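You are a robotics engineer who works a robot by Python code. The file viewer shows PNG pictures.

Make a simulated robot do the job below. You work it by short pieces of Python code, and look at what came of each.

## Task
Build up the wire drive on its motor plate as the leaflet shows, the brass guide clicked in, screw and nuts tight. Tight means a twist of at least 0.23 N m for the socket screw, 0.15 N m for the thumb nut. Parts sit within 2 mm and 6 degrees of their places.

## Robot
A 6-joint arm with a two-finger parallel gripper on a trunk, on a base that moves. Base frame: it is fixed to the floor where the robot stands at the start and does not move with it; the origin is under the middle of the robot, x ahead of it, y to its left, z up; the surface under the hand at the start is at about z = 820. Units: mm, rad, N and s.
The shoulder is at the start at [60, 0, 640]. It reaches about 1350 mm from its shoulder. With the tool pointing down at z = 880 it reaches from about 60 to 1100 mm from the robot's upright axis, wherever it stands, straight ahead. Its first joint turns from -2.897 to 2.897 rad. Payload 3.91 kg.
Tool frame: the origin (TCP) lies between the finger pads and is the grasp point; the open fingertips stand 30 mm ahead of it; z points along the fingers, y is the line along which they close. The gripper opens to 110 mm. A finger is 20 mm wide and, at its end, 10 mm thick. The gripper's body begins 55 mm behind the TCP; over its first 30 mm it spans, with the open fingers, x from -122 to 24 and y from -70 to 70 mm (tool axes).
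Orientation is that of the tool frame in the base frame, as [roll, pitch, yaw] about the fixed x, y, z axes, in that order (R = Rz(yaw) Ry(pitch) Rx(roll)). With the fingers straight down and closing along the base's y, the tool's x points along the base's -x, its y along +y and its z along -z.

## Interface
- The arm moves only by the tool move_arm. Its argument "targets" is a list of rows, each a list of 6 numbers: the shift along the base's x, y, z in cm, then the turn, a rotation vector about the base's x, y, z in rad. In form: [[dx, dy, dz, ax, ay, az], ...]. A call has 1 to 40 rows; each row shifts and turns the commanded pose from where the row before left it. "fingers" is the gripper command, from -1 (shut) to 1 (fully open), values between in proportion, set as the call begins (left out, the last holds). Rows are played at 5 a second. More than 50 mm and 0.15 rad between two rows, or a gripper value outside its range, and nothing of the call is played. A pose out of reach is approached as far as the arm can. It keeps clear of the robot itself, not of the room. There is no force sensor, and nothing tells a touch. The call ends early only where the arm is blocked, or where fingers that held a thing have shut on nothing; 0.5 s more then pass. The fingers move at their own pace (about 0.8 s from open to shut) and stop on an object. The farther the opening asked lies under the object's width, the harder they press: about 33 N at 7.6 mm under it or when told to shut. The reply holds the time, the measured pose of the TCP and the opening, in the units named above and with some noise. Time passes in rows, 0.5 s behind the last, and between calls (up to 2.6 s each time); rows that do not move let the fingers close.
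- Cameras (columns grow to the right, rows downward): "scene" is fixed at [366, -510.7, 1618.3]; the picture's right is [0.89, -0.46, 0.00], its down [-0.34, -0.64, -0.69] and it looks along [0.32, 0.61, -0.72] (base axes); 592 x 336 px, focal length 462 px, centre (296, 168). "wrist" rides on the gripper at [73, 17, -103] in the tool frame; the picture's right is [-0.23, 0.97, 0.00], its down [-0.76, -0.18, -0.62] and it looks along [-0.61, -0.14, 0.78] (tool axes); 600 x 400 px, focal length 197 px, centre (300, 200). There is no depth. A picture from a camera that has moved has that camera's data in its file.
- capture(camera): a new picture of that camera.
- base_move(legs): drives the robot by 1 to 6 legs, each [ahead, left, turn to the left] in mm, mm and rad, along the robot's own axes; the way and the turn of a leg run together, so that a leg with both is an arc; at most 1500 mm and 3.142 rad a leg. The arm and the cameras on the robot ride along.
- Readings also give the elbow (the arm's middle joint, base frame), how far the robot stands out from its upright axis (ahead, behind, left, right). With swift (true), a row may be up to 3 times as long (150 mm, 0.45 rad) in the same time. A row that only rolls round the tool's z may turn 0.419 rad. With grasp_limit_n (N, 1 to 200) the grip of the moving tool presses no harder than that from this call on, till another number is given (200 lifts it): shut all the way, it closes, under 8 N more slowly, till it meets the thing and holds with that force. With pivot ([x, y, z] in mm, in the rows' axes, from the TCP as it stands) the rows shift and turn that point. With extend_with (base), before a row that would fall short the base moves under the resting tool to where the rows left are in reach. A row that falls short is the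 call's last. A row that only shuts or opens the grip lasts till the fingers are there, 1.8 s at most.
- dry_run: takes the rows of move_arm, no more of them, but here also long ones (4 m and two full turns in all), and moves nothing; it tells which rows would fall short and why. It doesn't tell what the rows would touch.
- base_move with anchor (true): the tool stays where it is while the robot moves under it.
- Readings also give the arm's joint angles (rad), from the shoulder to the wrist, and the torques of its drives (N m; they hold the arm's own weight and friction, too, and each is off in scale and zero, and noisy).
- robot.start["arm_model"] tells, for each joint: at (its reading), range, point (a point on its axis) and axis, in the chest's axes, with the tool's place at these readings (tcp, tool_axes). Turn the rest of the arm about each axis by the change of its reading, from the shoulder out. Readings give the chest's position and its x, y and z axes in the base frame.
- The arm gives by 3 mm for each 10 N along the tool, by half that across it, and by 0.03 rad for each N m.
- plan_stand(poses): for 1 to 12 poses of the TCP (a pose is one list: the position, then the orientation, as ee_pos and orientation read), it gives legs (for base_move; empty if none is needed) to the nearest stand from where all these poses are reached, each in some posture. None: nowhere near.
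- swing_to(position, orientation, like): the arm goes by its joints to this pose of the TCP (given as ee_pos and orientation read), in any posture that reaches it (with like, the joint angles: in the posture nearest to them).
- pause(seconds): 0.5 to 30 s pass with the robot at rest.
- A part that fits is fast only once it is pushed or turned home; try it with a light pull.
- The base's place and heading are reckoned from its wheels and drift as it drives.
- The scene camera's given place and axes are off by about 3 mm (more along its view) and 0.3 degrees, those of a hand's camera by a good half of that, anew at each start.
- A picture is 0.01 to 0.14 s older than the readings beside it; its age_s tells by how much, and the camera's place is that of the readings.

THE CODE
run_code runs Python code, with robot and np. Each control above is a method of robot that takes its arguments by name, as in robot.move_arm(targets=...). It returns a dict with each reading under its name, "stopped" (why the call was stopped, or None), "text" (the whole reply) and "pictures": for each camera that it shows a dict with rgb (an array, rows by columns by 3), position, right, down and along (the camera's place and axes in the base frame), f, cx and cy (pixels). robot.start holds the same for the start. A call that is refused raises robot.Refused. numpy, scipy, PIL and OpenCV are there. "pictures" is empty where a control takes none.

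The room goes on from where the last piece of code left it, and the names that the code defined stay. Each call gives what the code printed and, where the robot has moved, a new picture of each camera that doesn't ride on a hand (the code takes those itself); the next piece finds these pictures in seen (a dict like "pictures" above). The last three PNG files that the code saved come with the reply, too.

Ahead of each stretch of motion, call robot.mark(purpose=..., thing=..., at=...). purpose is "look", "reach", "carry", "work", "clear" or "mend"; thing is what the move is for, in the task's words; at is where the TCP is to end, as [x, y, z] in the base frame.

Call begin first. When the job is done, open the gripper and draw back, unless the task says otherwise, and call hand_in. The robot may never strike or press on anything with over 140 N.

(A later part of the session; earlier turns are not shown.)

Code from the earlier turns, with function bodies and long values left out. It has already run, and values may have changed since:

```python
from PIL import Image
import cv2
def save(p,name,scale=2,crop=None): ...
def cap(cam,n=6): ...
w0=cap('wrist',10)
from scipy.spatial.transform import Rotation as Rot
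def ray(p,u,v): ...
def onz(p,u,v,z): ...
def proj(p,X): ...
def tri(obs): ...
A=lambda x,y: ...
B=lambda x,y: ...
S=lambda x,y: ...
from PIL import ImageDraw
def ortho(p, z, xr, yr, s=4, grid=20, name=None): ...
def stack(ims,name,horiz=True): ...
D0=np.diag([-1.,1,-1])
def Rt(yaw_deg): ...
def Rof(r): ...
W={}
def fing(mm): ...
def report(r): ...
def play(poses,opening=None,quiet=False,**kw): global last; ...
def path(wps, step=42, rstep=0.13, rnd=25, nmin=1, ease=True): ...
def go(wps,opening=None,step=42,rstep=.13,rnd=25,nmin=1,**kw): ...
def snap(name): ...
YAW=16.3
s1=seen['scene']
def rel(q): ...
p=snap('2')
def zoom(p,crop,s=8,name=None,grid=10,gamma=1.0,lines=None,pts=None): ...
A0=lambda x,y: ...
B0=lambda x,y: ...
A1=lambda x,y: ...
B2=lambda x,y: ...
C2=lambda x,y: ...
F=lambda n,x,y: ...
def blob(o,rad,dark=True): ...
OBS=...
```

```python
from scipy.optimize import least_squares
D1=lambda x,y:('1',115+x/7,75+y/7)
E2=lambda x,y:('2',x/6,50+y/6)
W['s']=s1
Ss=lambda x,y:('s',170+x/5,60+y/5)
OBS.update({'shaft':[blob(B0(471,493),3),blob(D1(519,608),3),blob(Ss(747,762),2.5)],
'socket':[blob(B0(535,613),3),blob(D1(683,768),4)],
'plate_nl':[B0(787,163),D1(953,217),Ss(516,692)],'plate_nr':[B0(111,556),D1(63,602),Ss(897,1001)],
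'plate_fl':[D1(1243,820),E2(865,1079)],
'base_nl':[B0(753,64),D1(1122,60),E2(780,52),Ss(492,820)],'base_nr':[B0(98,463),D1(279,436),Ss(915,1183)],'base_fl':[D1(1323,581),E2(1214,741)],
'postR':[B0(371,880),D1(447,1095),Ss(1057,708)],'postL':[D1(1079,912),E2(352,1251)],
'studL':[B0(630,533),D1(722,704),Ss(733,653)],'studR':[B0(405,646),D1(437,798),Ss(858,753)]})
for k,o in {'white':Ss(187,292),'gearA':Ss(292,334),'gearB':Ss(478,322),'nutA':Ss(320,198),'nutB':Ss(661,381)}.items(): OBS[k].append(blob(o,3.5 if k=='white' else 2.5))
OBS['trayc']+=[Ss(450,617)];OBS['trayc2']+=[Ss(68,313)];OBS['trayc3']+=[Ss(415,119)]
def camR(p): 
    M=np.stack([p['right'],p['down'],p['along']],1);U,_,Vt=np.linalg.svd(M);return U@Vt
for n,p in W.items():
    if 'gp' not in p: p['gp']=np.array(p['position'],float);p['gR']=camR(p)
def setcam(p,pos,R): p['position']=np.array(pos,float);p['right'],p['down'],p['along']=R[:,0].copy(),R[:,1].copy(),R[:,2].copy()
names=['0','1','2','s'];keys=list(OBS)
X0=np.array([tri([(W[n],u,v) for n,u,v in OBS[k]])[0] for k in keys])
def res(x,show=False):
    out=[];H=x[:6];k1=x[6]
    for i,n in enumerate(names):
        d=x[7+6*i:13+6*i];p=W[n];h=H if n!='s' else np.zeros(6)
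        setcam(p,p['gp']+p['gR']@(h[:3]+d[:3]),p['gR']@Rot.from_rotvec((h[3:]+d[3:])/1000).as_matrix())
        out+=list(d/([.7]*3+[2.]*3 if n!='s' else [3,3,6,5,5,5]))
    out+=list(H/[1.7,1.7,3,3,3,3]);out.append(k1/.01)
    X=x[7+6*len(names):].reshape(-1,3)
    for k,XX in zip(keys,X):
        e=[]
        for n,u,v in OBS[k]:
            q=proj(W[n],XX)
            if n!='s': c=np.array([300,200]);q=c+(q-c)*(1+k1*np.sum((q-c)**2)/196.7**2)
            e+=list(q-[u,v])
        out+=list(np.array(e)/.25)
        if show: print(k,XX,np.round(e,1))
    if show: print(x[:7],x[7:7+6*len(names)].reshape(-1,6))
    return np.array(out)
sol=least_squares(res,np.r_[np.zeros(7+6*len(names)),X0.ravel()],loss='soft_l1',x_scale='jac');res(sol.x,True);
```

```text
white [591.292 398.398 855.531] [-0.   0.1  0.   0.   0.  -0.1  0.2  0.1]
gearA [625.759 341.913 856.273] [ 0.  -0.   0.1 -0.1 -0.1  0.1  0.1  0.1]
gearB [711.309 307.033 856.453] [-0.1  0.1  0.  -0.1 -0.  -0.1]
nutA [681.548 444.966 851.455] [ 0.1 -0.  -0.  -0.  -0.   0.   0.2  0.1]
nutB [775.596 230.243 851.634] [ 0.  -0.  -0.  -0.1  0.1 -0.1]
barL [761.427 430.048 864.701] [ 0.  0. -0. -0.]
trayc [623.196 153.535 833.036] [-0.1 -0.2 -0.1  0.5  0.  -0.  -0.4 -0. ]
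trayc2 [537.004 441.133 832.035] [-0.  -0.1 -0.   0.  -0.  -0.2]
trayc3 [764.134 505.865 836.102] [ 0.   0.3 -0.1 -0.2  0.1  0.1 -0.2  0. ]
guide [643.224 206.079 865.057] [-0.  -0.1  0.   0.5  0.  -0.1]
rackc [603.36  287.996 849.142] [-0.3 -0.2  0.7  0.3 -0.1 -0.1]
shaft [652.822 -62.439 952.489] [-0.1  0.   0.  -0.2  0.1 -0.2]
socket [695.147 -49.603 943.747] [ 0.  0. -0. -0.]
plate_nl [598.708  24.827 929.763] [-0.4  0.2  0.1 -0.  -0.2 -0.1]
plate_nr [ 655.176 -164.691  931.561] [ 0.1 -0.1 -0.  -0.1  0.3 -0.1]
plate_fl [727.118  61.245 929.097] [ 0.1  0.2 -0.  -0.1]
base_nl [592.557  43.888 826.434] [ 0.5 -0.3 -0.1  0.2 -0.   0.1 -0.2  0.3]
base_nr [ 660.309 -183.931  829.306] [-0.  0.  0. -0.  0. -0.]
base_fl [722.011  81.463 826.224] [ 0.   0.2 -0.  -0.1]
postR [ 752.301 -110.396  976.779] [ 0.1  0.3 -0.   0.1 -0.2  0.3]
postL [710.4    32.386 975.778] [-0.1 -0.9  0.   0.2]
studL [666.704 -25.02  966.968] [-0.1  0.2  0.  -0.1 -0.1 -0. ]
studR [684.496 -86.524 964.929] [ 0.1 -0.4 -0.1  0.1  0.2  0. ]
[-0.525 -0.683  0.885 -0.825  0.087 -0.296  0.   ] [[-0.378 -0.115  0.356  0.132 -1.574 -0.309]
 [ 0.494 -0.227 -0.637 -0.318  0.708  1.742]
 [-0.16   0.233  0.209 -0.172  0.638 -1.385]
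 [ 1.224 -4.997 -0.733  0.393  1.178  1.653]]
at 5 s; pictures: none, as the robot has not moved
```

```python
src=r'''
from scipy.ndimage import map_coordinates
from scipy.spatial import cKDTree
class Trk(dict):
    def __init__(s,d): dict.__init__(s,d); s.k=set()
    def __getitem__(s,k): s.k.add(k); return dict.__getitem__(s,k)
def Rz(d):
    c,s=np.cos(np.radians(d)),np.sin(np.radians(d));return np.array([[c,-s,0],[s,c,0],[0,0,1.]])
_cc={}
def ev(e,P):
    if not isinstance(e,str): return e
    if e not in _cc:_cc[e]=compile(e,'','eval')
    return eval(_cc[e],{},P)
def frame(f,P):
    # frames: x,y,z,yaw(deg)[,tilt x, tilt y (deg)]
    v=[ev(e,P) for e in FR[f]];R=Rz(v[3])
    if len(v)>4: R=Rot.from_rotvec(np.radians([v[4],v[5],0])).as_matrix()@R
    return np.array(v[:3],float),R
def cyl(x,y,z0,z1,r,use='tbs',w=1): return dict(t='cyl',v=(x,y,z0,z1,r),use=use,w=w)
def hole(x,y,z,r,use='t',w=1): return dict(t='hole',v=(x,y,z,z,r),use=use,w=w)
def box(x,y,z0,z1,hx,hy,use='tbs',w=1): return dict(t='box',v=(x,y,z0,z1,hx,hy),use=use,w=w)
def rect(x,y,z,hx,hy,use='t',w=1): return dict(t='rect',v=(x,y,z,z,hx,hy),use=use,w=w)
CS=np.array([[1,1],[-1,1],[-1,-1],[1,-1],[1,1.]])
def edges(pr):
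    t=pr['t']
    if t=='cyl': return [('t',0),('b',0),('s',1),('s',-1)]
    if t=='hole': return [('t',0)]
    if t=='rect': return [('t',i) for i in range(4)]
    return [(k,i) for k in 'tbs' for i in range(4)]
def epts(pr,e,s,P,o,R,cp):
    v=[ev(x,P) for x in pr['v']];k,i=e
    z=v[3]+0*s if k=='t' else v[2]+0*s if k=='b' else v[2]+(v[3]-v[2])*s
    if pr['t'] in('cyl','hole'):
        if k=='s':
            c=R.T@(cp-o);d=c[:2]-v[:2];a=np.arctan2(d[1],d[0])+i*np.arccos(min(1,v[4]/np.hypot(*d)))+0*s
        else: a=2*np.pi*s
        xy=np.stack([v[0]+v[4]*np.cos(a),v[1]+v[4]*np.sin(a)],1)
    else:
        q=CS[i]+(0*s if k=='s' else s)[:,None]*(CS[i+1]-CS[i]);xy=q*v[4:6]+v[:2]
    return np.c_[xy,z]@R.T+o
def occl(pr,P,o,R,cp,X,m):
    v=[ev(x,P) for x in pr['v']];c=R.T@(cp-o)-[v[0],v[1],0];d=(X-cp)@R;d=np.where(np.abs(d)<1e-9,1e-9,d)
    a=(v[2]-m-c[2])/d[:,2];b=(v[3]+m-c[2])/d[:,2];t0=np.maximum(np.minimum(a,b),0);t1=np.minimum(np.maximum(a,b),1)
    if pr['t']=='cyl':
        A=d[:,0]**2+d[:,1]**2;B=d[:,:2]@c[:2];C=c[:2]@c[:2]-(v[4]+m)**2;D=B*B-A*C;s=np.sqrt(np.maximum(D,0))
        t0=np.maximum(t0,(-B-s)/A);t1=np.minimum(t1,(-B+s)/A)
    else:
        for k in(0,1):
            a=(-v[4+k]-m-c[k])/d[:,k];b=(v[4+k]+m-c[k])/d[:,k];t0=np.maximum(t0,np.minimum(a,b));t1=np.minimum(t1,np.maximum(a,b))
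    return t1>t0+1e-9
def cam(n,P):
    p=W[n];d=np.array([P['c%s_%d'%(n,i)] for i in range(6)])
    return p['gp']+p['gR']@d[:3],p['gR']@Rot.from_rotvec(d[3:]/1000).as_matrix()
def hcam(P):
    # camera in the upright hand frame (x ahead, y left, z up, origin TCP)
    d=np.array([P['X%d'%i] for i in range(6)])
    return XP0+d[:3],XR0@Rot.from_rotvec(d[3:]/1000).as_matrix()
def toolpose(n,P_=None):
    P_=P if P_ is None else P_
    cp,cR=cam(n,P_);xp,xR=hcam(P_);R=cR@xR.T;return cp-R@xp,R
def wframe(f,n,P):
    o,R=frame(f,P)
    if f.startswith('h_'):
        tp,tR=toolpose(n,P);return tp+tR@o,tR@R
    return o,R
def prj(p,cp,cR,X):
    Y=(X-cp)@cR;return Y[...,:2]/np.maximum(Y[...,2:],1)*p['f']+[p['cx'],p['cy']]
def addpic(n,scene):
    p=W[n]
    if 'gp' not in p: p['gp']=np.array(p['position'],float);p['gR']=camR(p)
    for i in range(6): P.setdefault('c%s_%d'%(n,i),P['H%d'%i] if 'ee' in p else 0.)
    p['scene']=list(scene);p['fl']=[p['rgb'][...,k].astype(np.float32) for k in range(3)]
    setcam(p,*cam(n,P))
GM=np.zeros((400,600),np.uint8)
cv2.fillPoly(GM,[np.array([[50,400],[108,312],[146,255],[468,206],[526,262],[600,350],[600,400]])],1)
def gmask(p):
    if 'ee' not in p: return p.get('mask',np.zeros(p['rgb'].shape[:2],np.uint8))
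    m=GM.copy();xp,xR=hcam(P)
    for sg in(1,-1):
        for z0,z1,th in((-30,-5,10),(-7,55,15.5),(45,60,20)):
            X=np.array([[x,sg*(p['open']/2+y),z] for x in(-10,10) for y in(0,th) for z in(z0,z1)])
            cv2.fillConvexPoly(m,cv2.convexHull(np.round(prj(p,xp,xR,X)-.5).astype(np.int32)),1)
    return cv2.dilate(m,np.ones((5,5),np.uint8))
def fingers_occ(p,n,cp,X):
    tp,tR=toolpose(n,P);o=np.zeros(len(X),bool)
    for sg in(1,-1):
        for z0,z1,th in((-30,-5,10),(-7,55,15.5),(45,60,20)):
            o|=occl(box(0,sg*(p['open']/2+th/2),z0,z1,10,th/2),P,tp,tR,cp,X,1.6)
    return o
def samples(n):
    p=W[n];cp,cR=cam(n,P);out=[];sol=[]
    for f,b in p['scene']:
        o,R=wframe(f,n,P)
        for j,pr in enumerate(BODY[b]):
            if pr['t'] in('cyl','box'): sol.append((f,pr,o,R))
            for e in edges(pr):
                q=prj(p,cp,cR,epts(pr,e,np.linspace(0,1,13),P,o,R,cp));L=np.linalg.norm(np.diff(q,axis=0),axis=1).sum()
                N=int(np.clip(L/1.2,4,260));s=(np.arange(N)+.5)/N
                X=epts(pr,e,s,P,o,R,cp);q=prj(p,cp,cR,X);t=prj(p,cp,cR,epts(pr,e,s+1e-4,P,o,R,cp))-q;t/=np.linalg.norm(t,axis=1)[:,None]+1e-12
                out.append(dict(f=f,b=b,j=j,pr=pr,e=e,s=s,X=X,q=q,t=t))
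    X=np.vstack([a['X'] for a in out]);q=np.vstack([a['q'] for a in out]);h,w=p['rgb'].shape[:2]
    ok=(q[:,0]>3)&(q[:,0]<w-3)&(q[:,1]>3)&(q[:,1]<h-3)
    m=GM if 'ee' in p else gmask(p)
    ok&=m[np.clip(q[:,1],0,h-1).astype(int),np.clip(q[:,0],0,w-1).astype(int)]==0
    if 'ee' in p: ok&=~fingers_occ(p,n,cp,X)
    for f,pr,o,R in sol: ok&=~occl(pr,P,o,R,cp,X,-0.05)
    i=0;res=[]
    for a in out:
        k=ok[i:i+len(a['s'])];i+=len(k)
        if k.any():
            for key in 'sXqt': a[key]=a[key][k]
            res.append(a)
    return res
def measure(n,rng=1.5,thr=5,sep=2.0):
    p=W[n];S=samples(n);q=np.vstack([a['q'] for a in S]);idx=np.concatenate([[i]*len(a['s']) for i,a in enumerate(S)]);T=cKDTree(q)
    near=np.array([any(idx[j]!=idx[i] for j in l) for i,l in enumerate(T.query_ball_point(q,sep))])
    M=[];d=np.arange(-rng-.5,rng+.51,.125)
    if 'sp' not in p:
        from scipy.ndimage import spline_filter
        p['sp']=[spline_filter(c,3,output=np.float32) for c in p['fl']]
    for i,a in enumerate(S):
        if a['e'][0] not in a['pr']['use']: continue
        k=~near[idx==i]
        if k.sum()<2: continue
        q0=a['q'][k];t=a['t'][k];nn=np.c_[-t[:,1],t[:,0]]
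        G=q0[:,None,None]+nn[:,None,None]*d[None,:,None,None]+t[:,None,None]*np.array([-.6,0,.6])[None,None,:,None]-.5
        I=np.stack([map_coordinates(c,[G[...,1],G[...,0]],order=3,prefilter=False,mode='mirror').mean(2) for c in p['sp']],-1)
        g=np.linalg.norm(I[:,8:]-I[:,:-8],axis=2)/1.732;dd=d[4:-4];j=g.argmax(1);gm=g.max(1)
        ok=(j>0)&(j<len(dd)-1)&(gm>thr)
        if ok.sum()<2: continue
        r=np.arange(len(j));jj=np.clip(j,1,len(dd)-2);A,B,C=g[r,jj-1],g[r,jj],g[r,jj+1];off=dd[jj]+.125*.5*(A-C)/np.minimum(A-2*B+C,-1e-9)
        w=a['pr']['w']/np.sqrt(.25**2+(2.5/np.maximum(gm,1))**2)*min(1,np.sqrt(40/ok.sum()))
        M.append(dict(f=a['f'],b=a['b'],j=a['j'],pr=a['pr'],e=a['e'],s=a['s'][k][ok],m=(q0+nn*off[:,None])[ok],n=nn[ok],w=w[ok]))
    p['M']=M
def eres(n,a,P,c=None):
    cp,cR=c or cam(n,P);o,R=wframe(a['f'],n,P)
    return np.sum((prj(W[n],cp,cR,epts(a['pr'],a['e'],a['s'],P,o,R,cp))-a['m'])*a['n'],1)
def pres(n,P):
    p=W[n];d=np.array([P['c%s_%d'%(n,i)] for i in range(6)])
    if 'ee' not in p: return d/[3,3,6,5,5,5]
    tp,tR=toolpose(n,P)
    return np.r_[(d-[P['H%d'%i] for i in range(6)])/([SG[0]]*3+[SG[1]]*3),(tp-p['ee'])/SG[2],Rot.from_matrix(tR@D0@p['Ree'].T).as_rotvec()*1000/SG[3]]
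SG=[.5,1.5,.5,1.5]
def solve(pics,free=None,it=3,extra=()):
    for _ in range(it):
        blocks=[]
        def add(fn,w=None):
            T=Trk(P);r=fn(T);ks=[k for k in T.k if (free is None or free(k)) and k not in FIX]
            if not ks: return
            J=np.zeros((len(r),len(ks)))
            for i,k in enumerate(ks):
                v=P[k];P[k]=v+1e-3;J[:,i]=(fn(P)-r)/1e-3;P[k]=v
            if w is not None: ww=w/np.sqrt(1+(r/ROB[0])**2);r=r*ww;J=J*ww[:,None]
            blocks.append((ks,J,r))
        for n in pics:
            add(lambda Q:pres(n,Q))
            gs={}
            for a in W[n]['M']: gs.setdefault((a['f'],a['b'],a['j']),[]).append(a)
            for g in gs.values():
                def fn(Q):
                    cp,cR=cam(n,Q);o,R=wframe(g[0]['f'],n,Q)
                    return np.concatenate([np.sum((prj(W[n],cp,cR,epts(a['pr'],a['e'],a['s'],Q,o,R,cp))-a['m'])*a['n'],1) for a in g])
                add(fn,np.concatenate([a['w'] for a in g])*W[n].get('wt',1))
        for fn in list(extra)+EXTRA: add(fn)
        keys=sorted({k for b in blocks for k in b[0]});ix={k:i for i,k in enumerate(keys)};A=np.zeros((len(keys),)*2);g=np.zeros(len(keys))
        for ks,J,r in blocks:
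            i=[ix[k] for k in ks];A[np.ix_(i,i)]+=J.T@J;g[i]+=J.T@r
        for k in keys:
            if k in PRI: m,s=PRI[k];A[ix[k],ix[k]]+=1/s**2;g[ix[k]]+=(P[k]-m)/s**2
        C=np.linalg.inv(A+np.eye(len(keys))*.02);dx=-C@g
        for k in keys: P[k]+=dx[ix[k]];SD[k]=C[ix[k],ix[k]]**.5
    for n in pics: setcam(W[n],*cam(n,P))
    return np.abs(dx).max()
ROB=[.5];SD={}
def fit(pics,free=None,rngs=(2.5,1.5,1.0),it=2,quiet=False):
    for rg in rngs:
        for n in pics: measure(n,rg)
        ROB[0]=rg*.35;solve(pics,free,it)
    if not quiet: print('fit',{n:(sum(len(a['s']) for a in W[n]['M']),round(float(np.median(np.abs(np.concatenate([eres(n,a,P) for a in W[n]['M']])))),2)) for n in pics})
def overlay(n,crop,s=6,name=None,gamma=1,meas=False):
    S=samples(n);im=zoom(W[n],crop,s,gamma=gamma);d=ImageDraw.Draw(im);x0,y0=round(crop[0]),round(crop[1])
    for a in S:
        for u,v in a['q']: x,y=(u-x0)*s,(v-y0)*s;d.rectangle([x-1,y-1,x,y],fill=(0,255,0) if a['e'][0] in a['pr']['use'] else (0,200,255))
    if meas:
        for a in W[n]['M']:
            for u,v in a['m']: x,y=(u-x0)*s,(v-y0)*s;d.rectangle([x-1,y-1,x,y],fill=(255,0,255))
    if name: im.save(name)
    return im
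def par(sd=2.,**kw):
    for k,v in kw.items(): P[k]=float(v);PRI[k]=(float(v),sd)
def show(*pre): print(', '.join('%s=%.2f(%.2f)'%(k,P[k],SD.get(k,0)) for k in P if k.startswith(pre)))
'''
exec(src)
P={};PRI={};FIX=set();FR={};BODY={};EXTRA=[]
XP0=np.array([-72.3,17.3,102.5]);XR0=Rot.from_matrix(np.array([D0@W[n]['Ree'].T@W[n]['gR'] for n in '012'])).mean().as_matrix()
par(2,H0=0,H1=0,X0=0,X1=0,X2=0);par(3,H2=0,H3=0,H4=0,H5=0,X3=0,X4=0,X5=0)
par(10,px=695.15,py=-49.6,pz=930.5,pyaw=16.4,tx=693.6,ty=329.6,tz=832.5,tyaw=16.5)
FR['plate']=('px','py','pz','pyaw');FR['tray']=('tx','ty','tz','tyaw')
par(2,pl_a=-4,pl_hx=66,pl_hy=99,sh_a=-44.2,sh_h=22,sh_r=6,sh_ri=3,st_a=-20.3,st_b=32,st_h=22,st_r=4.5,st_h2=35,st_r2=2.6,po_a=37.8,po_b=74.4,po_h=22,po_r=8,po_h2=45,po_r2=3.5,so_h=12,so_hx=6.5,so_hy=9,so_ix=2.5,so_iy=5.2)
BODY['plate']=[box('pl_a',0,-8,0,'pl_hx','pl_hy','tb',.35),cyl('sh_a',0,0,'sh_h','sh_r'),hole('sh_a',0,'sh_h','sh_ri'),box(0,0,0,'so_h','so_hx','so_hy',w=.7),rect(0,0,'so_h','so_ix','so_iy')]
par(3,bl_b=87,bl_h=23,bl_hx=9,bl_hy=10,ba_z=-104,ba_hx=67,ba_hy=119)
for sg in '+-':
    BODY['plate']+=[cyl('st_a',sg+'st_b',0,'st_h','st_r'),cyl('st_a',sg+'st_b','st_h','st_h2','st_r2','ts',.4),cyl('po_a',sg+'po_b',0,'po_h','po_r'),cyl('po_a',sg+'po_b','po_h','po_h2','po_r2','bs'),box(0,sg+'bl_b',0,'bl_h','bl_hx','bl_hy',w=.5),box(0,sg+'(bl_b-18)',12,20,3.5,9,'')]
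BODY['plate']+=[box('pl_a',0,'ba_z-6','ba_z','ba_hx','ba_hy','tb',.35),box('pl_a',0,'ba_z',-8,56,96,'')]
par(3,tr_hx=118,tr_hy=150,ra_a=-84,ra_b=-78,ra_h=16,ra_hx=15,ra_hy=63)
BODY['tray']=[box(0,0,-12,0,'tr_hx','tr_hy','t',.6),box('ra_a','ra_b',0,'ra_h','ra_hx','ra_hy',w=.5)]
par(2,wg_h=23,wg_r=12,wg_ri=6.3,wg_t=10,dg_h=23.5,dg_r=11.5,dg_ri=4.8,dg_t=10,ri_h=12,ri_r=19.5,ri_ri=12,nu_h=19,nu_r=13.5,nu_ri=3,gu_h=17,gu_hx=6,gu_hy=11,sc_r=9,sc_t=2,sc_h=5,sc_r2=5)
BODY['wg']=[cyl(0,0,'wg_t','wg_h','wg_r'),hole(0,0,'wg_h','wg_ri'),cyl(0,0,0,'wg_t',18.75,'')]
BODY['dg']=[cyl(0,0,'dg_t','dg_h','dg_r'),hole(0,0,'dg_h','dg_ri'),cyl(0,0,0,'dg_t',23.75,'')]
BODY['ring']=[cyl(0,0,0,'ri_h','ri_r','tb'),hole(0,0,'ri_h','ri_ri')]
BODY['nut']=[cyl(0,0,0,'nu_h','nu_r','tbs',.5),hole(0,0,'nu_h','nu_ri')]
BODY['guide']=[box(0,0,0,'gu_h','gu_hx','gu_hy',w=.6)]
BODY['screw']=[cyl(0,0,0,'sc_t','sc_r','tb'),cyl(0,0,'sc_t','sc_h','sc_r2','')]
for k,xy in dict(Wg=(591.3,398.4),Ga=(625.8,341.9),Gb=(711.3,307),Na=(681.5,445),Nb=(775.6,230.2),Ra=onz(W['2'],385+315/6,1005/6,845)[:2],Rb=onz(W['2'],235+564/8,80+782/8,845)[:2]).items():
    par(10,**{k+'x':xy[0],k+'y':xy[1]});FR[k]=(k+'x',k+'y','tz',0)
sx=onz(W['2'],235+903/8,80+271/8,849.5)
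par(10,Gux=643.2,Guy=206.1,Guyaw=16.5,Scx=sx[0],Scy=sx[1]);FR['Gu']=('Gux','Guy','tz+ra_h','Guyaw');FR['Sc']=('Scx','Scy','tz+ra_h',0)
par(10,Bx=761.4+74.4*np.sin(.288),By=430-74.4*np.cos(.288),Bz=853,Byaw=16.5);FR['B']=('Bx','By','Bz','Byaw')
par(2,br_h=12,br_hx=11,br_hy=86,br_ri=4)
BODY['bar']=[box(0,0,0,'br_h','br_hx','br_hy','ts',.5),hole(0,'po_b','br_h','br_ri'),hole(0,'-po_b','br_h','br_ri')]+[box(-19,s*32,2,12,9,10,'') for s in(1,-1)]+[cyl(-23,s*32,-11,1,15,'') for s in (1,-1)]
SC=[('plate','plate'),('tray','tray'),('Wg','wg'),('Ga','dg'),('Gb','dg'),('Ra','ring'),('Rb','ring'),('Na','nut'),('Nb','nut'),('Gu','guide'),('Sc','screw'),('B','bar')]
for i,n in enumerate('012'):
    addpic(n,SC)
    for k in range(6): P['c%s_%d'%(n,k)]=sol.x[k]+sol.x[7+6*i+k]
import time;t=time.time()
fit(list('012'),rngs=(2,1.5,1.5,1));print(time.time()-t)
show('')
overlay('1',(115,75,315,245),7,'a.png');overlay('2',(235,40,535,240),5,'b.png')
```

```text
fit {'0': (1198, 0.1), '1': (1386, 0.08), '2': (1983, 0.1)}
4.151952743530273
H0=-0.62(0.99), H1=-0.12(1.10), X0=0.39(1.02), X1=-0.34(0.99), X2=-0.09(1.31), H2=0.09(1.25), H3=0.51(1.06), H4=0.06(1.25), H5=-1.51(1.35), X3=0.51(1.05), X4=0.05(1.25), X5=-1.51(1.35), px=695.79(1.12), py=-49.89(1.07), pz=932.57(1.36), pyaw=16.64(0.09), tx=693.62(1.10), ty=330.65(1.06), tz=834.32(1.39), tyaw=16.74(0.09), pl_a=-5.32(0.28), pl_hx=65.92(0.30), pl_hy=99.59(0.26), sh_a=-44.56(0.18), sh_h=19.71(0.22), sh_r=5.72(0.09), sh_ri=2.25(0.13), st_a=-20.59(0.16), st_b=32.07(0.12), st_h=22.00(1.92), st_r=4.62(0.07), st_h2=35.00(0.00), st_r2=2.60(0.00), po_a=37.38(0.14), po_b=75.01(0.13), po_h=23.23(0.08), po_r=8.81(0.03), po_h2=45.01(1.92), po_r2=3.77(0.03), so_h=10.07(0.44), so_hx=5.83(0.12), so_hy=8.47(0.23), so_ix=1.78(0.20), so_iy=5.20(1.92), bl_b=87.71(0.22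), bl_h=23.07(0.13), bl_hx=9.75(0.15), bl_hy=9.66(0.14), ba_z=-104.51(0.74), ba_hx=67.76(0.30), ba_hy=118.38(0.52), tr_hx=119.69(0.21), tr_hy=149.60(0.25), ra_a=-84.08(0.21), ra_b=-77.16(0.28), ra_h=14.51(0.30), ra_hx=15.06(0.07), ra_hy=62.81(0.21), wg_h=22.51(0.65), wg_r=11.04(0.04), wg_ri=5.71(0.04), wg_t=5.21(0.71), dg_h=22.13(0.37), dg_r=11.13(0.04), dg_ri=4.49(0.04), dg_t=11.04(0.39), ri_h=11.04(0.10), ri_r=18.31(0.04), ri_ri=11.35(0.04), nu_h=18.01(0.18), nu_r=12.57(0.09), nu_ri=2.68(0.07), gu_h=14.61(0.41), gu_hx=5.62(0.09), gu_hy=11.28(0.22), sc_r=8.68(0.18), sc_t=1.90(1.07), sc_h=5.00(0.00), sc_r2=5.00(0.00), Wgx=590.45(1.06), Wgy=397.61(1.19), Gax=625.08(1.06), Gay=341.87(1.05), Gbx=710.83(1.12), Gby=307.23(1.07), Nax=680.43(1.13), Nay=444.12(1.13), Nbx=774.93(1.16), Nby=229.97(1.08), Rax=685.20(1.11), Ray=392.01(1.08), Rbx=709.50(1.09), Rby=225.65(1.03), Gux=643.27(1.05), Guy=207.18(1.01), Guyaw=16.60(0.77), Scx=625.89(1.06), Scy=263.81(1.03), Bx=782.61(1.27), By=358.41(1.43), Bz=852.92(2.36), Byaw=16.83(0.14), br_h=11.99(1.83), br_hx=11.60(0.12), br_hy=87.45(0.39), br_ri=3.72(0.11), c0_0=-1.11(1.02), c0_1=0.09(1.13), c0_2=0.44(1.26), c0_3=0.46(0.88), c0_4=-1.68(1.02), c0_5=-1.54(1.16), c1_0=0.06(0.98), c1_1=-0.39(1.10), c1_2=-0.16(1.23), c1_3=0.72(0.83), c1_4=1.19(1.08), c1_5=0.22(1.18), c2_0=-0.84(0.97), c2_1=-0.05(1.08), c2_2=-0.01(1.25), c2_3=0.49(0.78), c2_4=0.68(1.14), c2_5=-3.58(1.20)
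at 5 s; pictures: a.png, b.png
```

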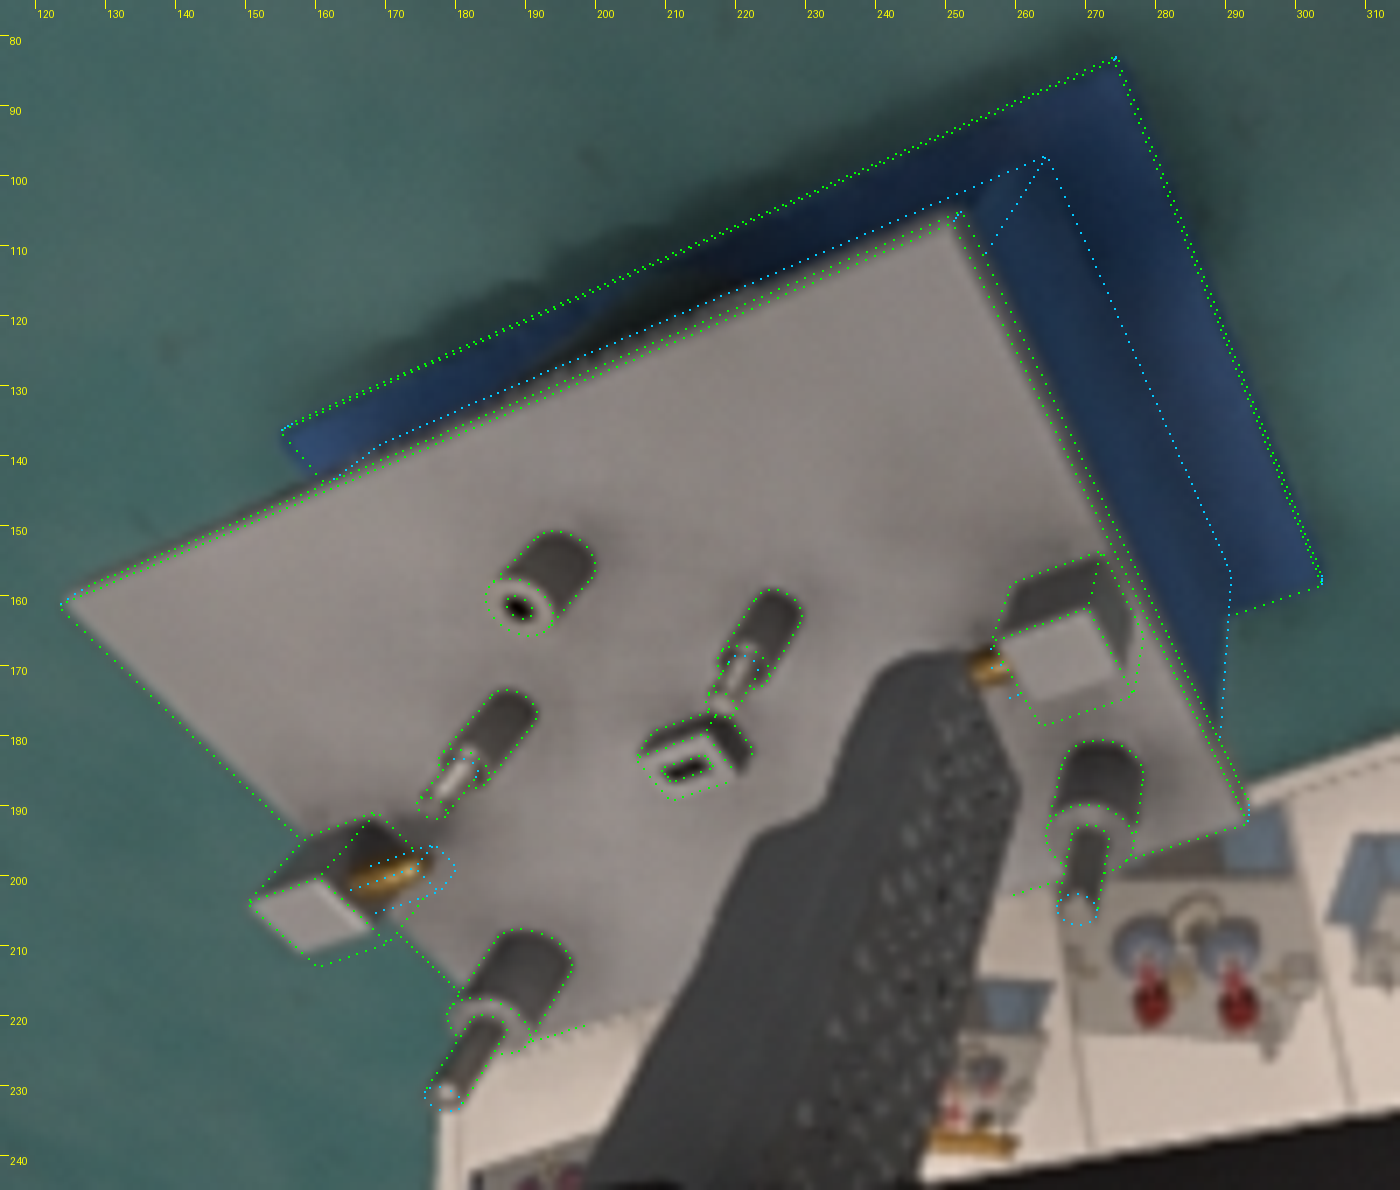

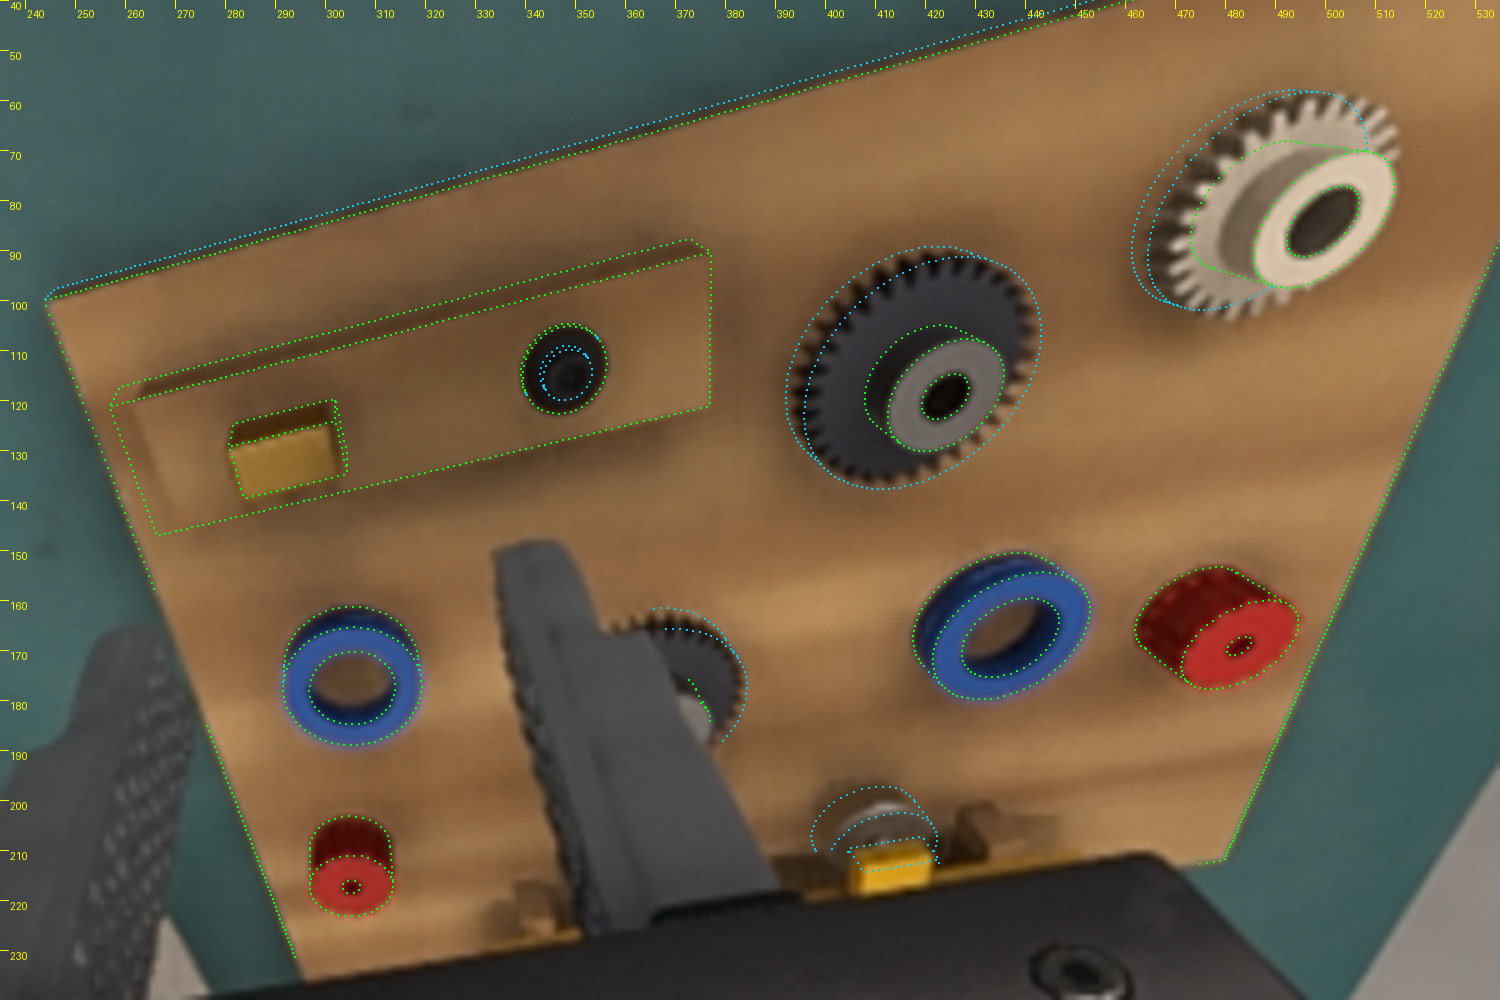

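```python
par(2,wg_t=12,ra_hy=60,ra_b=-74.5,gu_hy=10,bl_a=-1.5,bl_hx=8,bl_hy=9,bl_b=88);P['Guy']-=1
def mkplate():
    B=[box('pl_a',0,'-pl_t',0,'pl_hx','pl_hy','tb',.35),cyl('sh_a',0,0,'sh_h','sh_r'),hole('sh_a',0,'sh_h','sh_ri'),box(0,0,0,'so_h','so_hx','so_hy',w=.7),rect(0,0,'so_h','so_ix','so_iy')]
    for sg in '+-':
        B+=[cyl('st_a',sg+'st_b',0,'st_h','st_r'),cyl('st_a',sg+'st_b','st_h','st_h2','st_r2','ts',.4),cyl('po_a',sg+'po_b',0,'po_h','po_r'),cyl('po_a',sg+'po_b','po_h','po_h2','po_r2','bs'),box('bl_a',sg+'bl_b',0,'bl_h','bl_hx','bl_hy',w=.5),box('bl_a',sg+'(bl_b-18)',12,20,3.5,9,'')]
    B+=[box('pl_a',0,'ba_z-6','ba_z','ba_hx','ba_hy','tb',.35),box('pl_a',0,'ba_z',-8,60,96,'')]
    BODY['plate']=B
par(2,pl_t=8);mkplate()
fit(list('012'),rngs=(2,1.5,1));show('Gu','gu','tz','ra','p','bl','wg')
YAW=16.7
r=go([([P['Gux'],P['Guy'],903],Rt(YAW))],opening=38,step=30)
snap('3');addpic('3',SC)
fit(['3'],lambda k:k.startswith('c3_'),rngs=(2.5,1.5))
fit(list('0123'),rngs=(1.5,1));show('Gu','gu','tz','ra','X','sc')
def tp(n):
    p,R=toolpose(n);c,cR=W[n]['cmd']
    print('tool',p,'-cmd',p-c,'-ee',p-W[n]['ee'],'rot-cmd mrad',Rot.from_matrix(R@D0@cR.T).as_rotvec()*1000);return p-c
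for n in '0123':tp(n)
zoom(W['3'],(235,105,395,225),8,'a.png',gamma=.7);overlay('3',(235,105,395,225),8,'b.png',gamma=.7);save(W['3'],'c.png',2)
```

```text
fit {'0': (1193, 0.1), '1': (1461, 0.08), '2': (2083, 0.1)}
px=695.84(1.12), py=-49.94(1.07), pz=932.61(1.36), pyaw=16.65(0.09), tz=834.35(1.39), pl_a=-5.30(0.31), pl_hx=65.90(0.33), pl_hy=99.23(0.20), po_a=37.38(0.14), po_b=75.02(0.13), po_h=23.23(0.08), po_r=8.81(0.03), po_h2=45.00(1.92), po_r2=3.77(0.03), bl_b=87.67(0.22), bl_h=23.09(0.13), bl_hx=7.55(0.05), bl_hy=9.74(0.13), ra_a=-84.10(0.21), ra_b=-74.37(0.20), ra_h=14.63(0.27), ra_hx=15.05(0.06), ra_hy=60.00(0.15), wg_h=21.46(0.62), wg_r=11.09(0.05), wg_ri=5.73(0.04), wg_t=11.79(0.64), gu_h=14.61(0.42), gu_hx=5.62(0.09), gu_hy=11.23(0.21), Gux=643.29(1.05), Guy=207.06(1.01), Guyaw=16.60(0.78), bl_a=-2.18(0.14), pl_t=10.86(0.18)
t 5.8 ee [642.8, 207.6, 902.2] err [-0.49  0.54 -0.8 ] rerr [-0.7 -3.3 -0.9] open 38.3 q7 0.051 tq [1.37, -23.66, -1.17, -12.55, 0.28, -0.49, -0.04] 
fit {'3': (2093, 0.2)}
fit {'0': (1198, 0.12), '1': (1471, 0.1), '2': (2037, 0.09), '3': (2167, 0.11)}
X0=0.37(0.98), X1=-0.71(0.96), X2=-0.01(1.28), X3=0.30(0.90), X4=0.98(1.13), X5=-1.15(1.25), tz=834.09(1.33), ra_a=-84.41(0.18), ra_b=-74.62(0.15), ra_h=14.98(0.21), ra_hx=15.06(0.05), ra_hy=60.09(0.12), gu_h=14.92(0.26), gu_hx=5.53(0.08), gu_hy=11.16(0.21), sc_r=8.71(0.09), sc_t=2.32(0.50), sc_h=5.00(0.00), sc_r2=5.00(0.00), Gux=643.59(1.01), Guy=206.94(0.99), Guyaw=16.70(0.56)
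tool [ 586.338  -89.27  1206.995] -cmd [-0.562  0.13  -0.405] -ee [-0.562  0.13  -0.405] rot-cmd mrad [-0.372 -1.816  0.01 ]
tool [ 618.715   79.753 1075.032] -cmd [-1.285 -0.247  0.032] -ee [0.615 0.353 0.732] rot-cmd mrad [ 3.144 -4.309  2.957]
tool [644.343 214.82  964.444] -cmd [-0.657 -0.18  -0.556] -ee [ 0.343  0.02  -0.656] rot-cmd mrad [-0.038 -3.526 -2.143]
tool [642.502 207.145 902.532] -cmd [-0.786  0.087 -0.468] -ee [-0.298 -0.455  0.332] rot-cmd mrad [ 0.878 -0.747 -0.679]
at 6 s; pictures: scene, a.png, b.png, c.png
```

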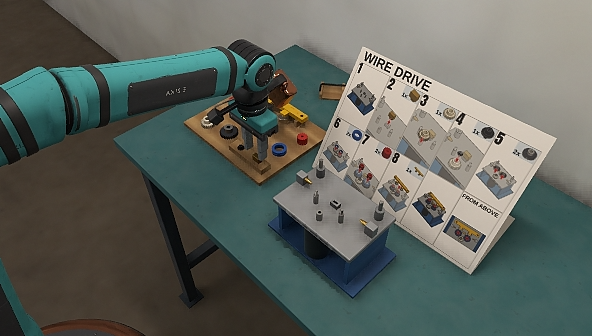

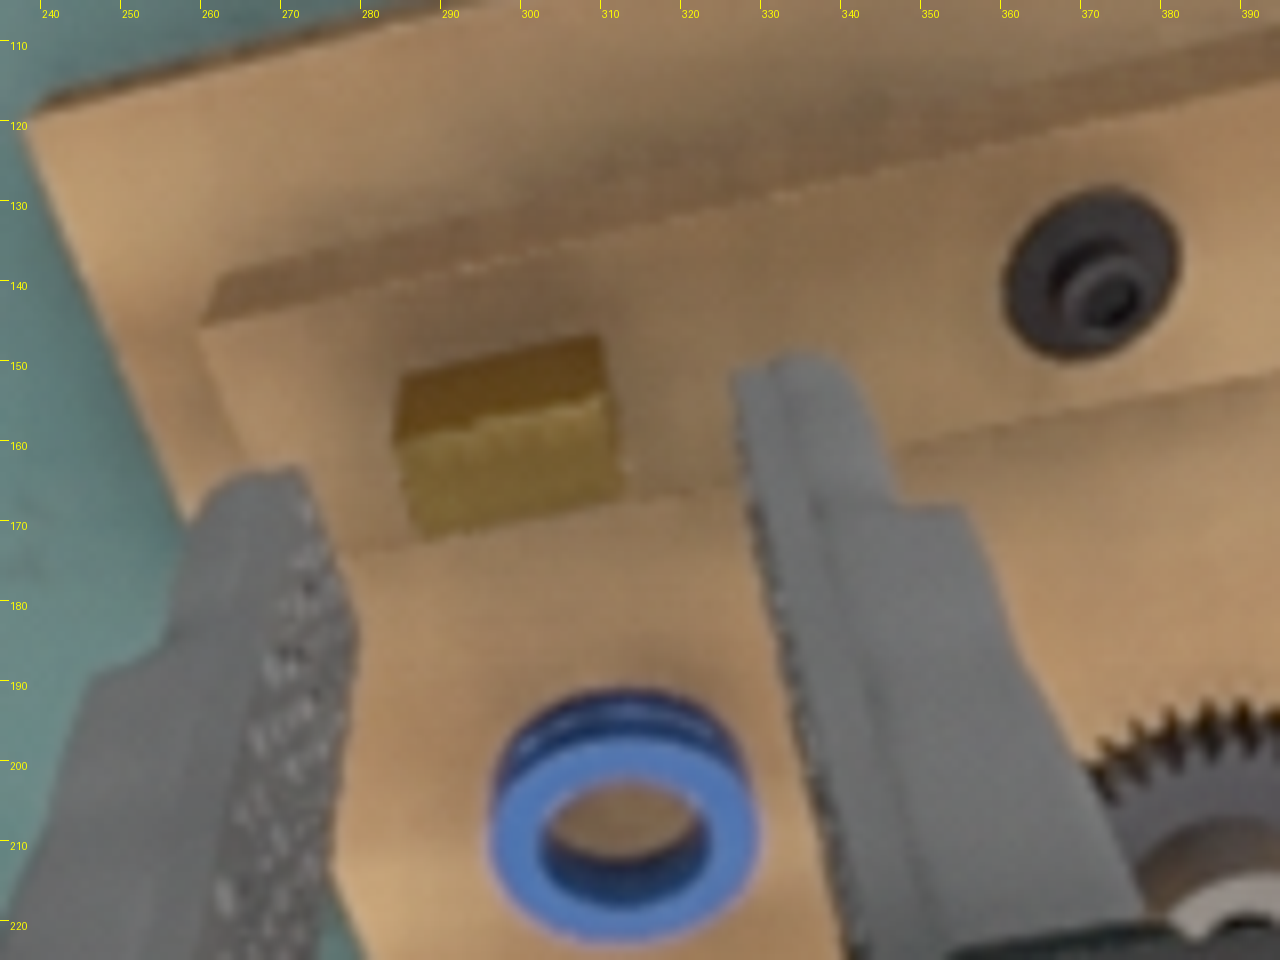

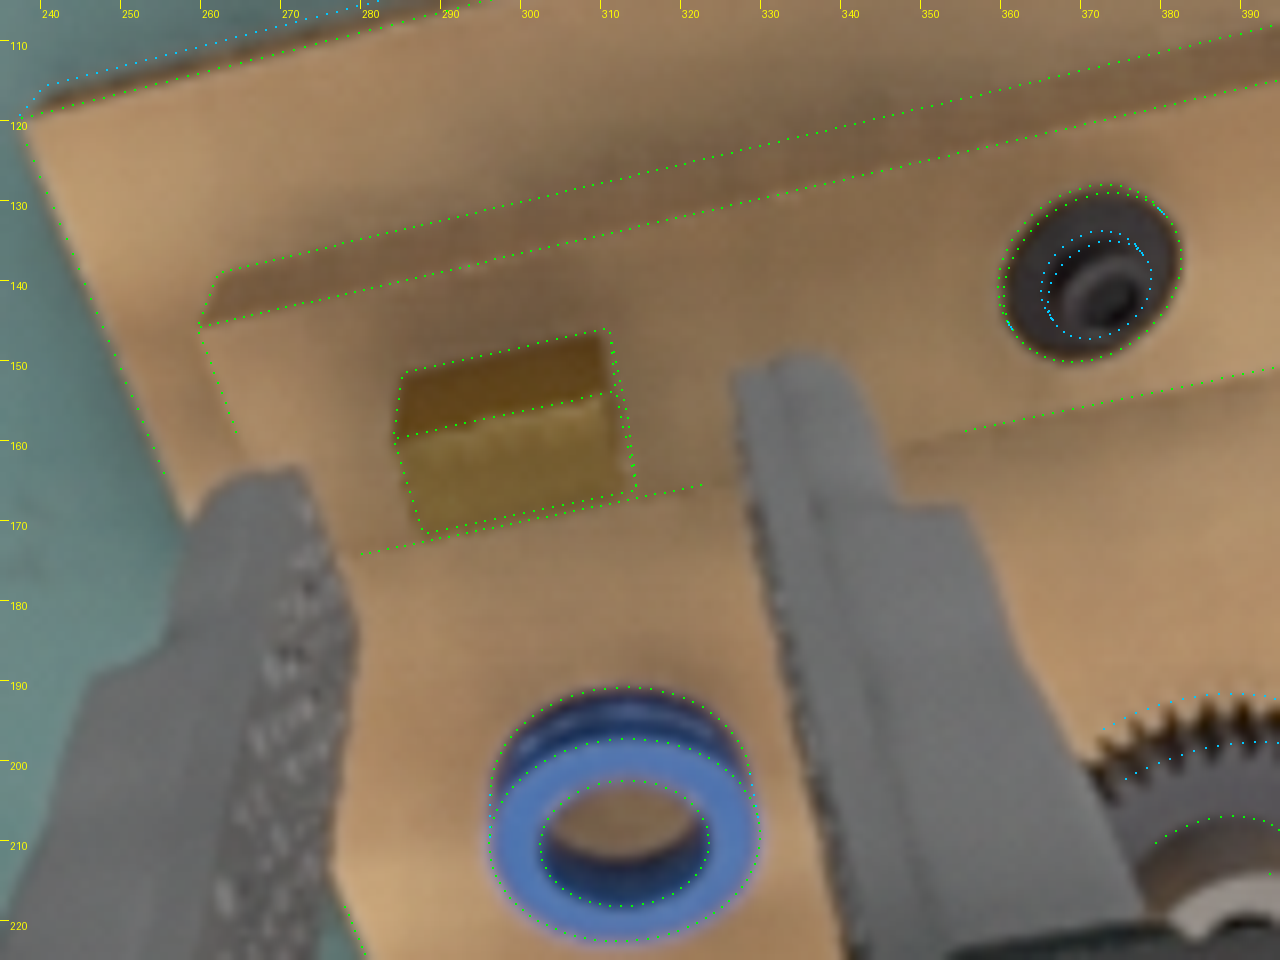

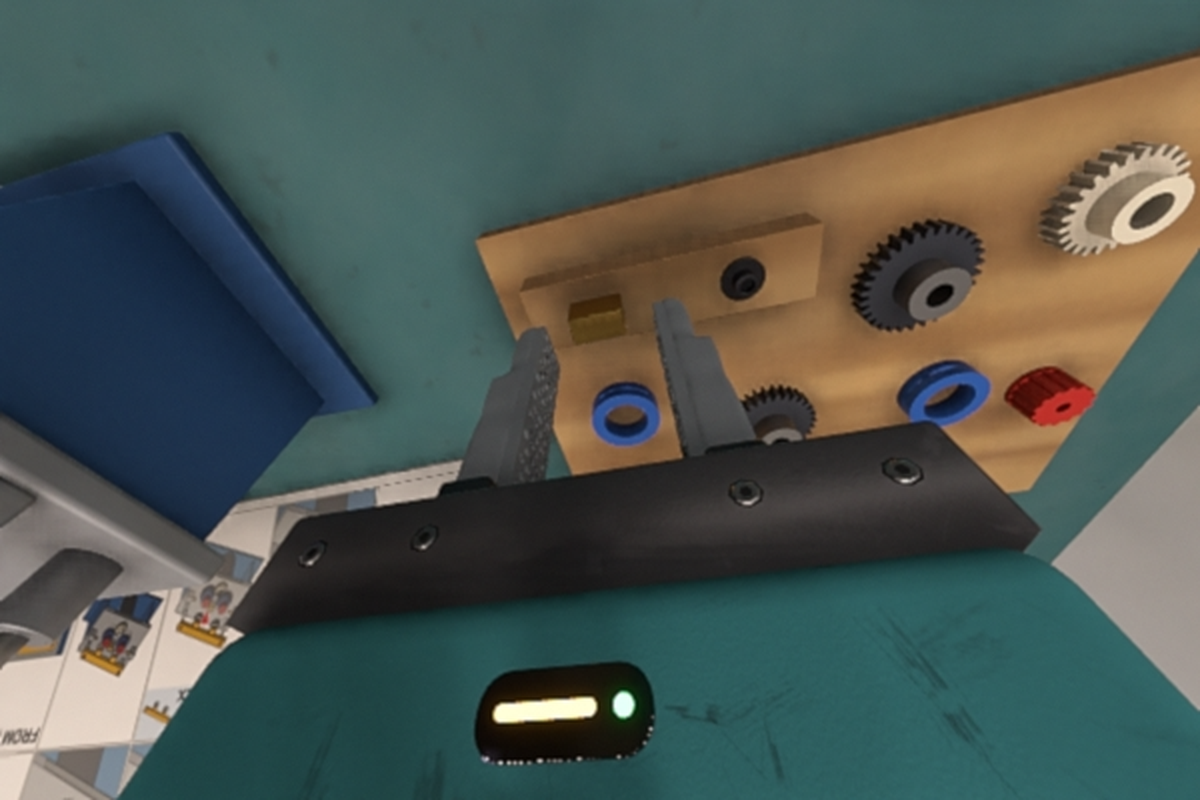

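```python
src=src.replace("k=~near[idx==i]","k=~near[idx==i]|bool(a['pr'].get('all'))");exec(src)
BODY['guide'][0]['all']=True;BODY['guide'][0]['use']='tbs'
par(2,gu_hy=10.5);P['Guy']-=.7
fit(list('0123'),rngs=(1.5,1));show('Gu','gu')
def fingerlines(p):
    xp,xR=hcam(P);L=[]
    for sg in(1,-1):
        y=sg*p['open']/2
        L.append(prj(p,xp,xR,np.array([[-10,y,50],[-10,y,-30],[10,y,-30],[10,y,50.]])))
        L.append(prj(p,xp,xR,np.array([[-10,y,-30],[-10,y+sg*10,-30],[-10,y+sg*10,0.]])))
    return L
zoom(W['3'],(235,135,375,245),10,'a.png',gamma=.6,lines=fingerlines(W['3']))
zoom(W['1'],(205,130,415,250),7,'b.png',gamma=.6,lines=fingerlines(W['1']))
```

```text
fit {'0': (1243, 0.13), '1': (1483, 0.11), '2': (2137, 0.1), '3': (2229, 0.11)}
gu_h=15.46(0.22), gu_hx=5.65(0.06), gu_hy=10.66(0.06), Gux=643.69(1.01), Guy=206.50(0.97), Guyaw=16.80(0.41)
at 6 s; pictures: a.png, b.png
```

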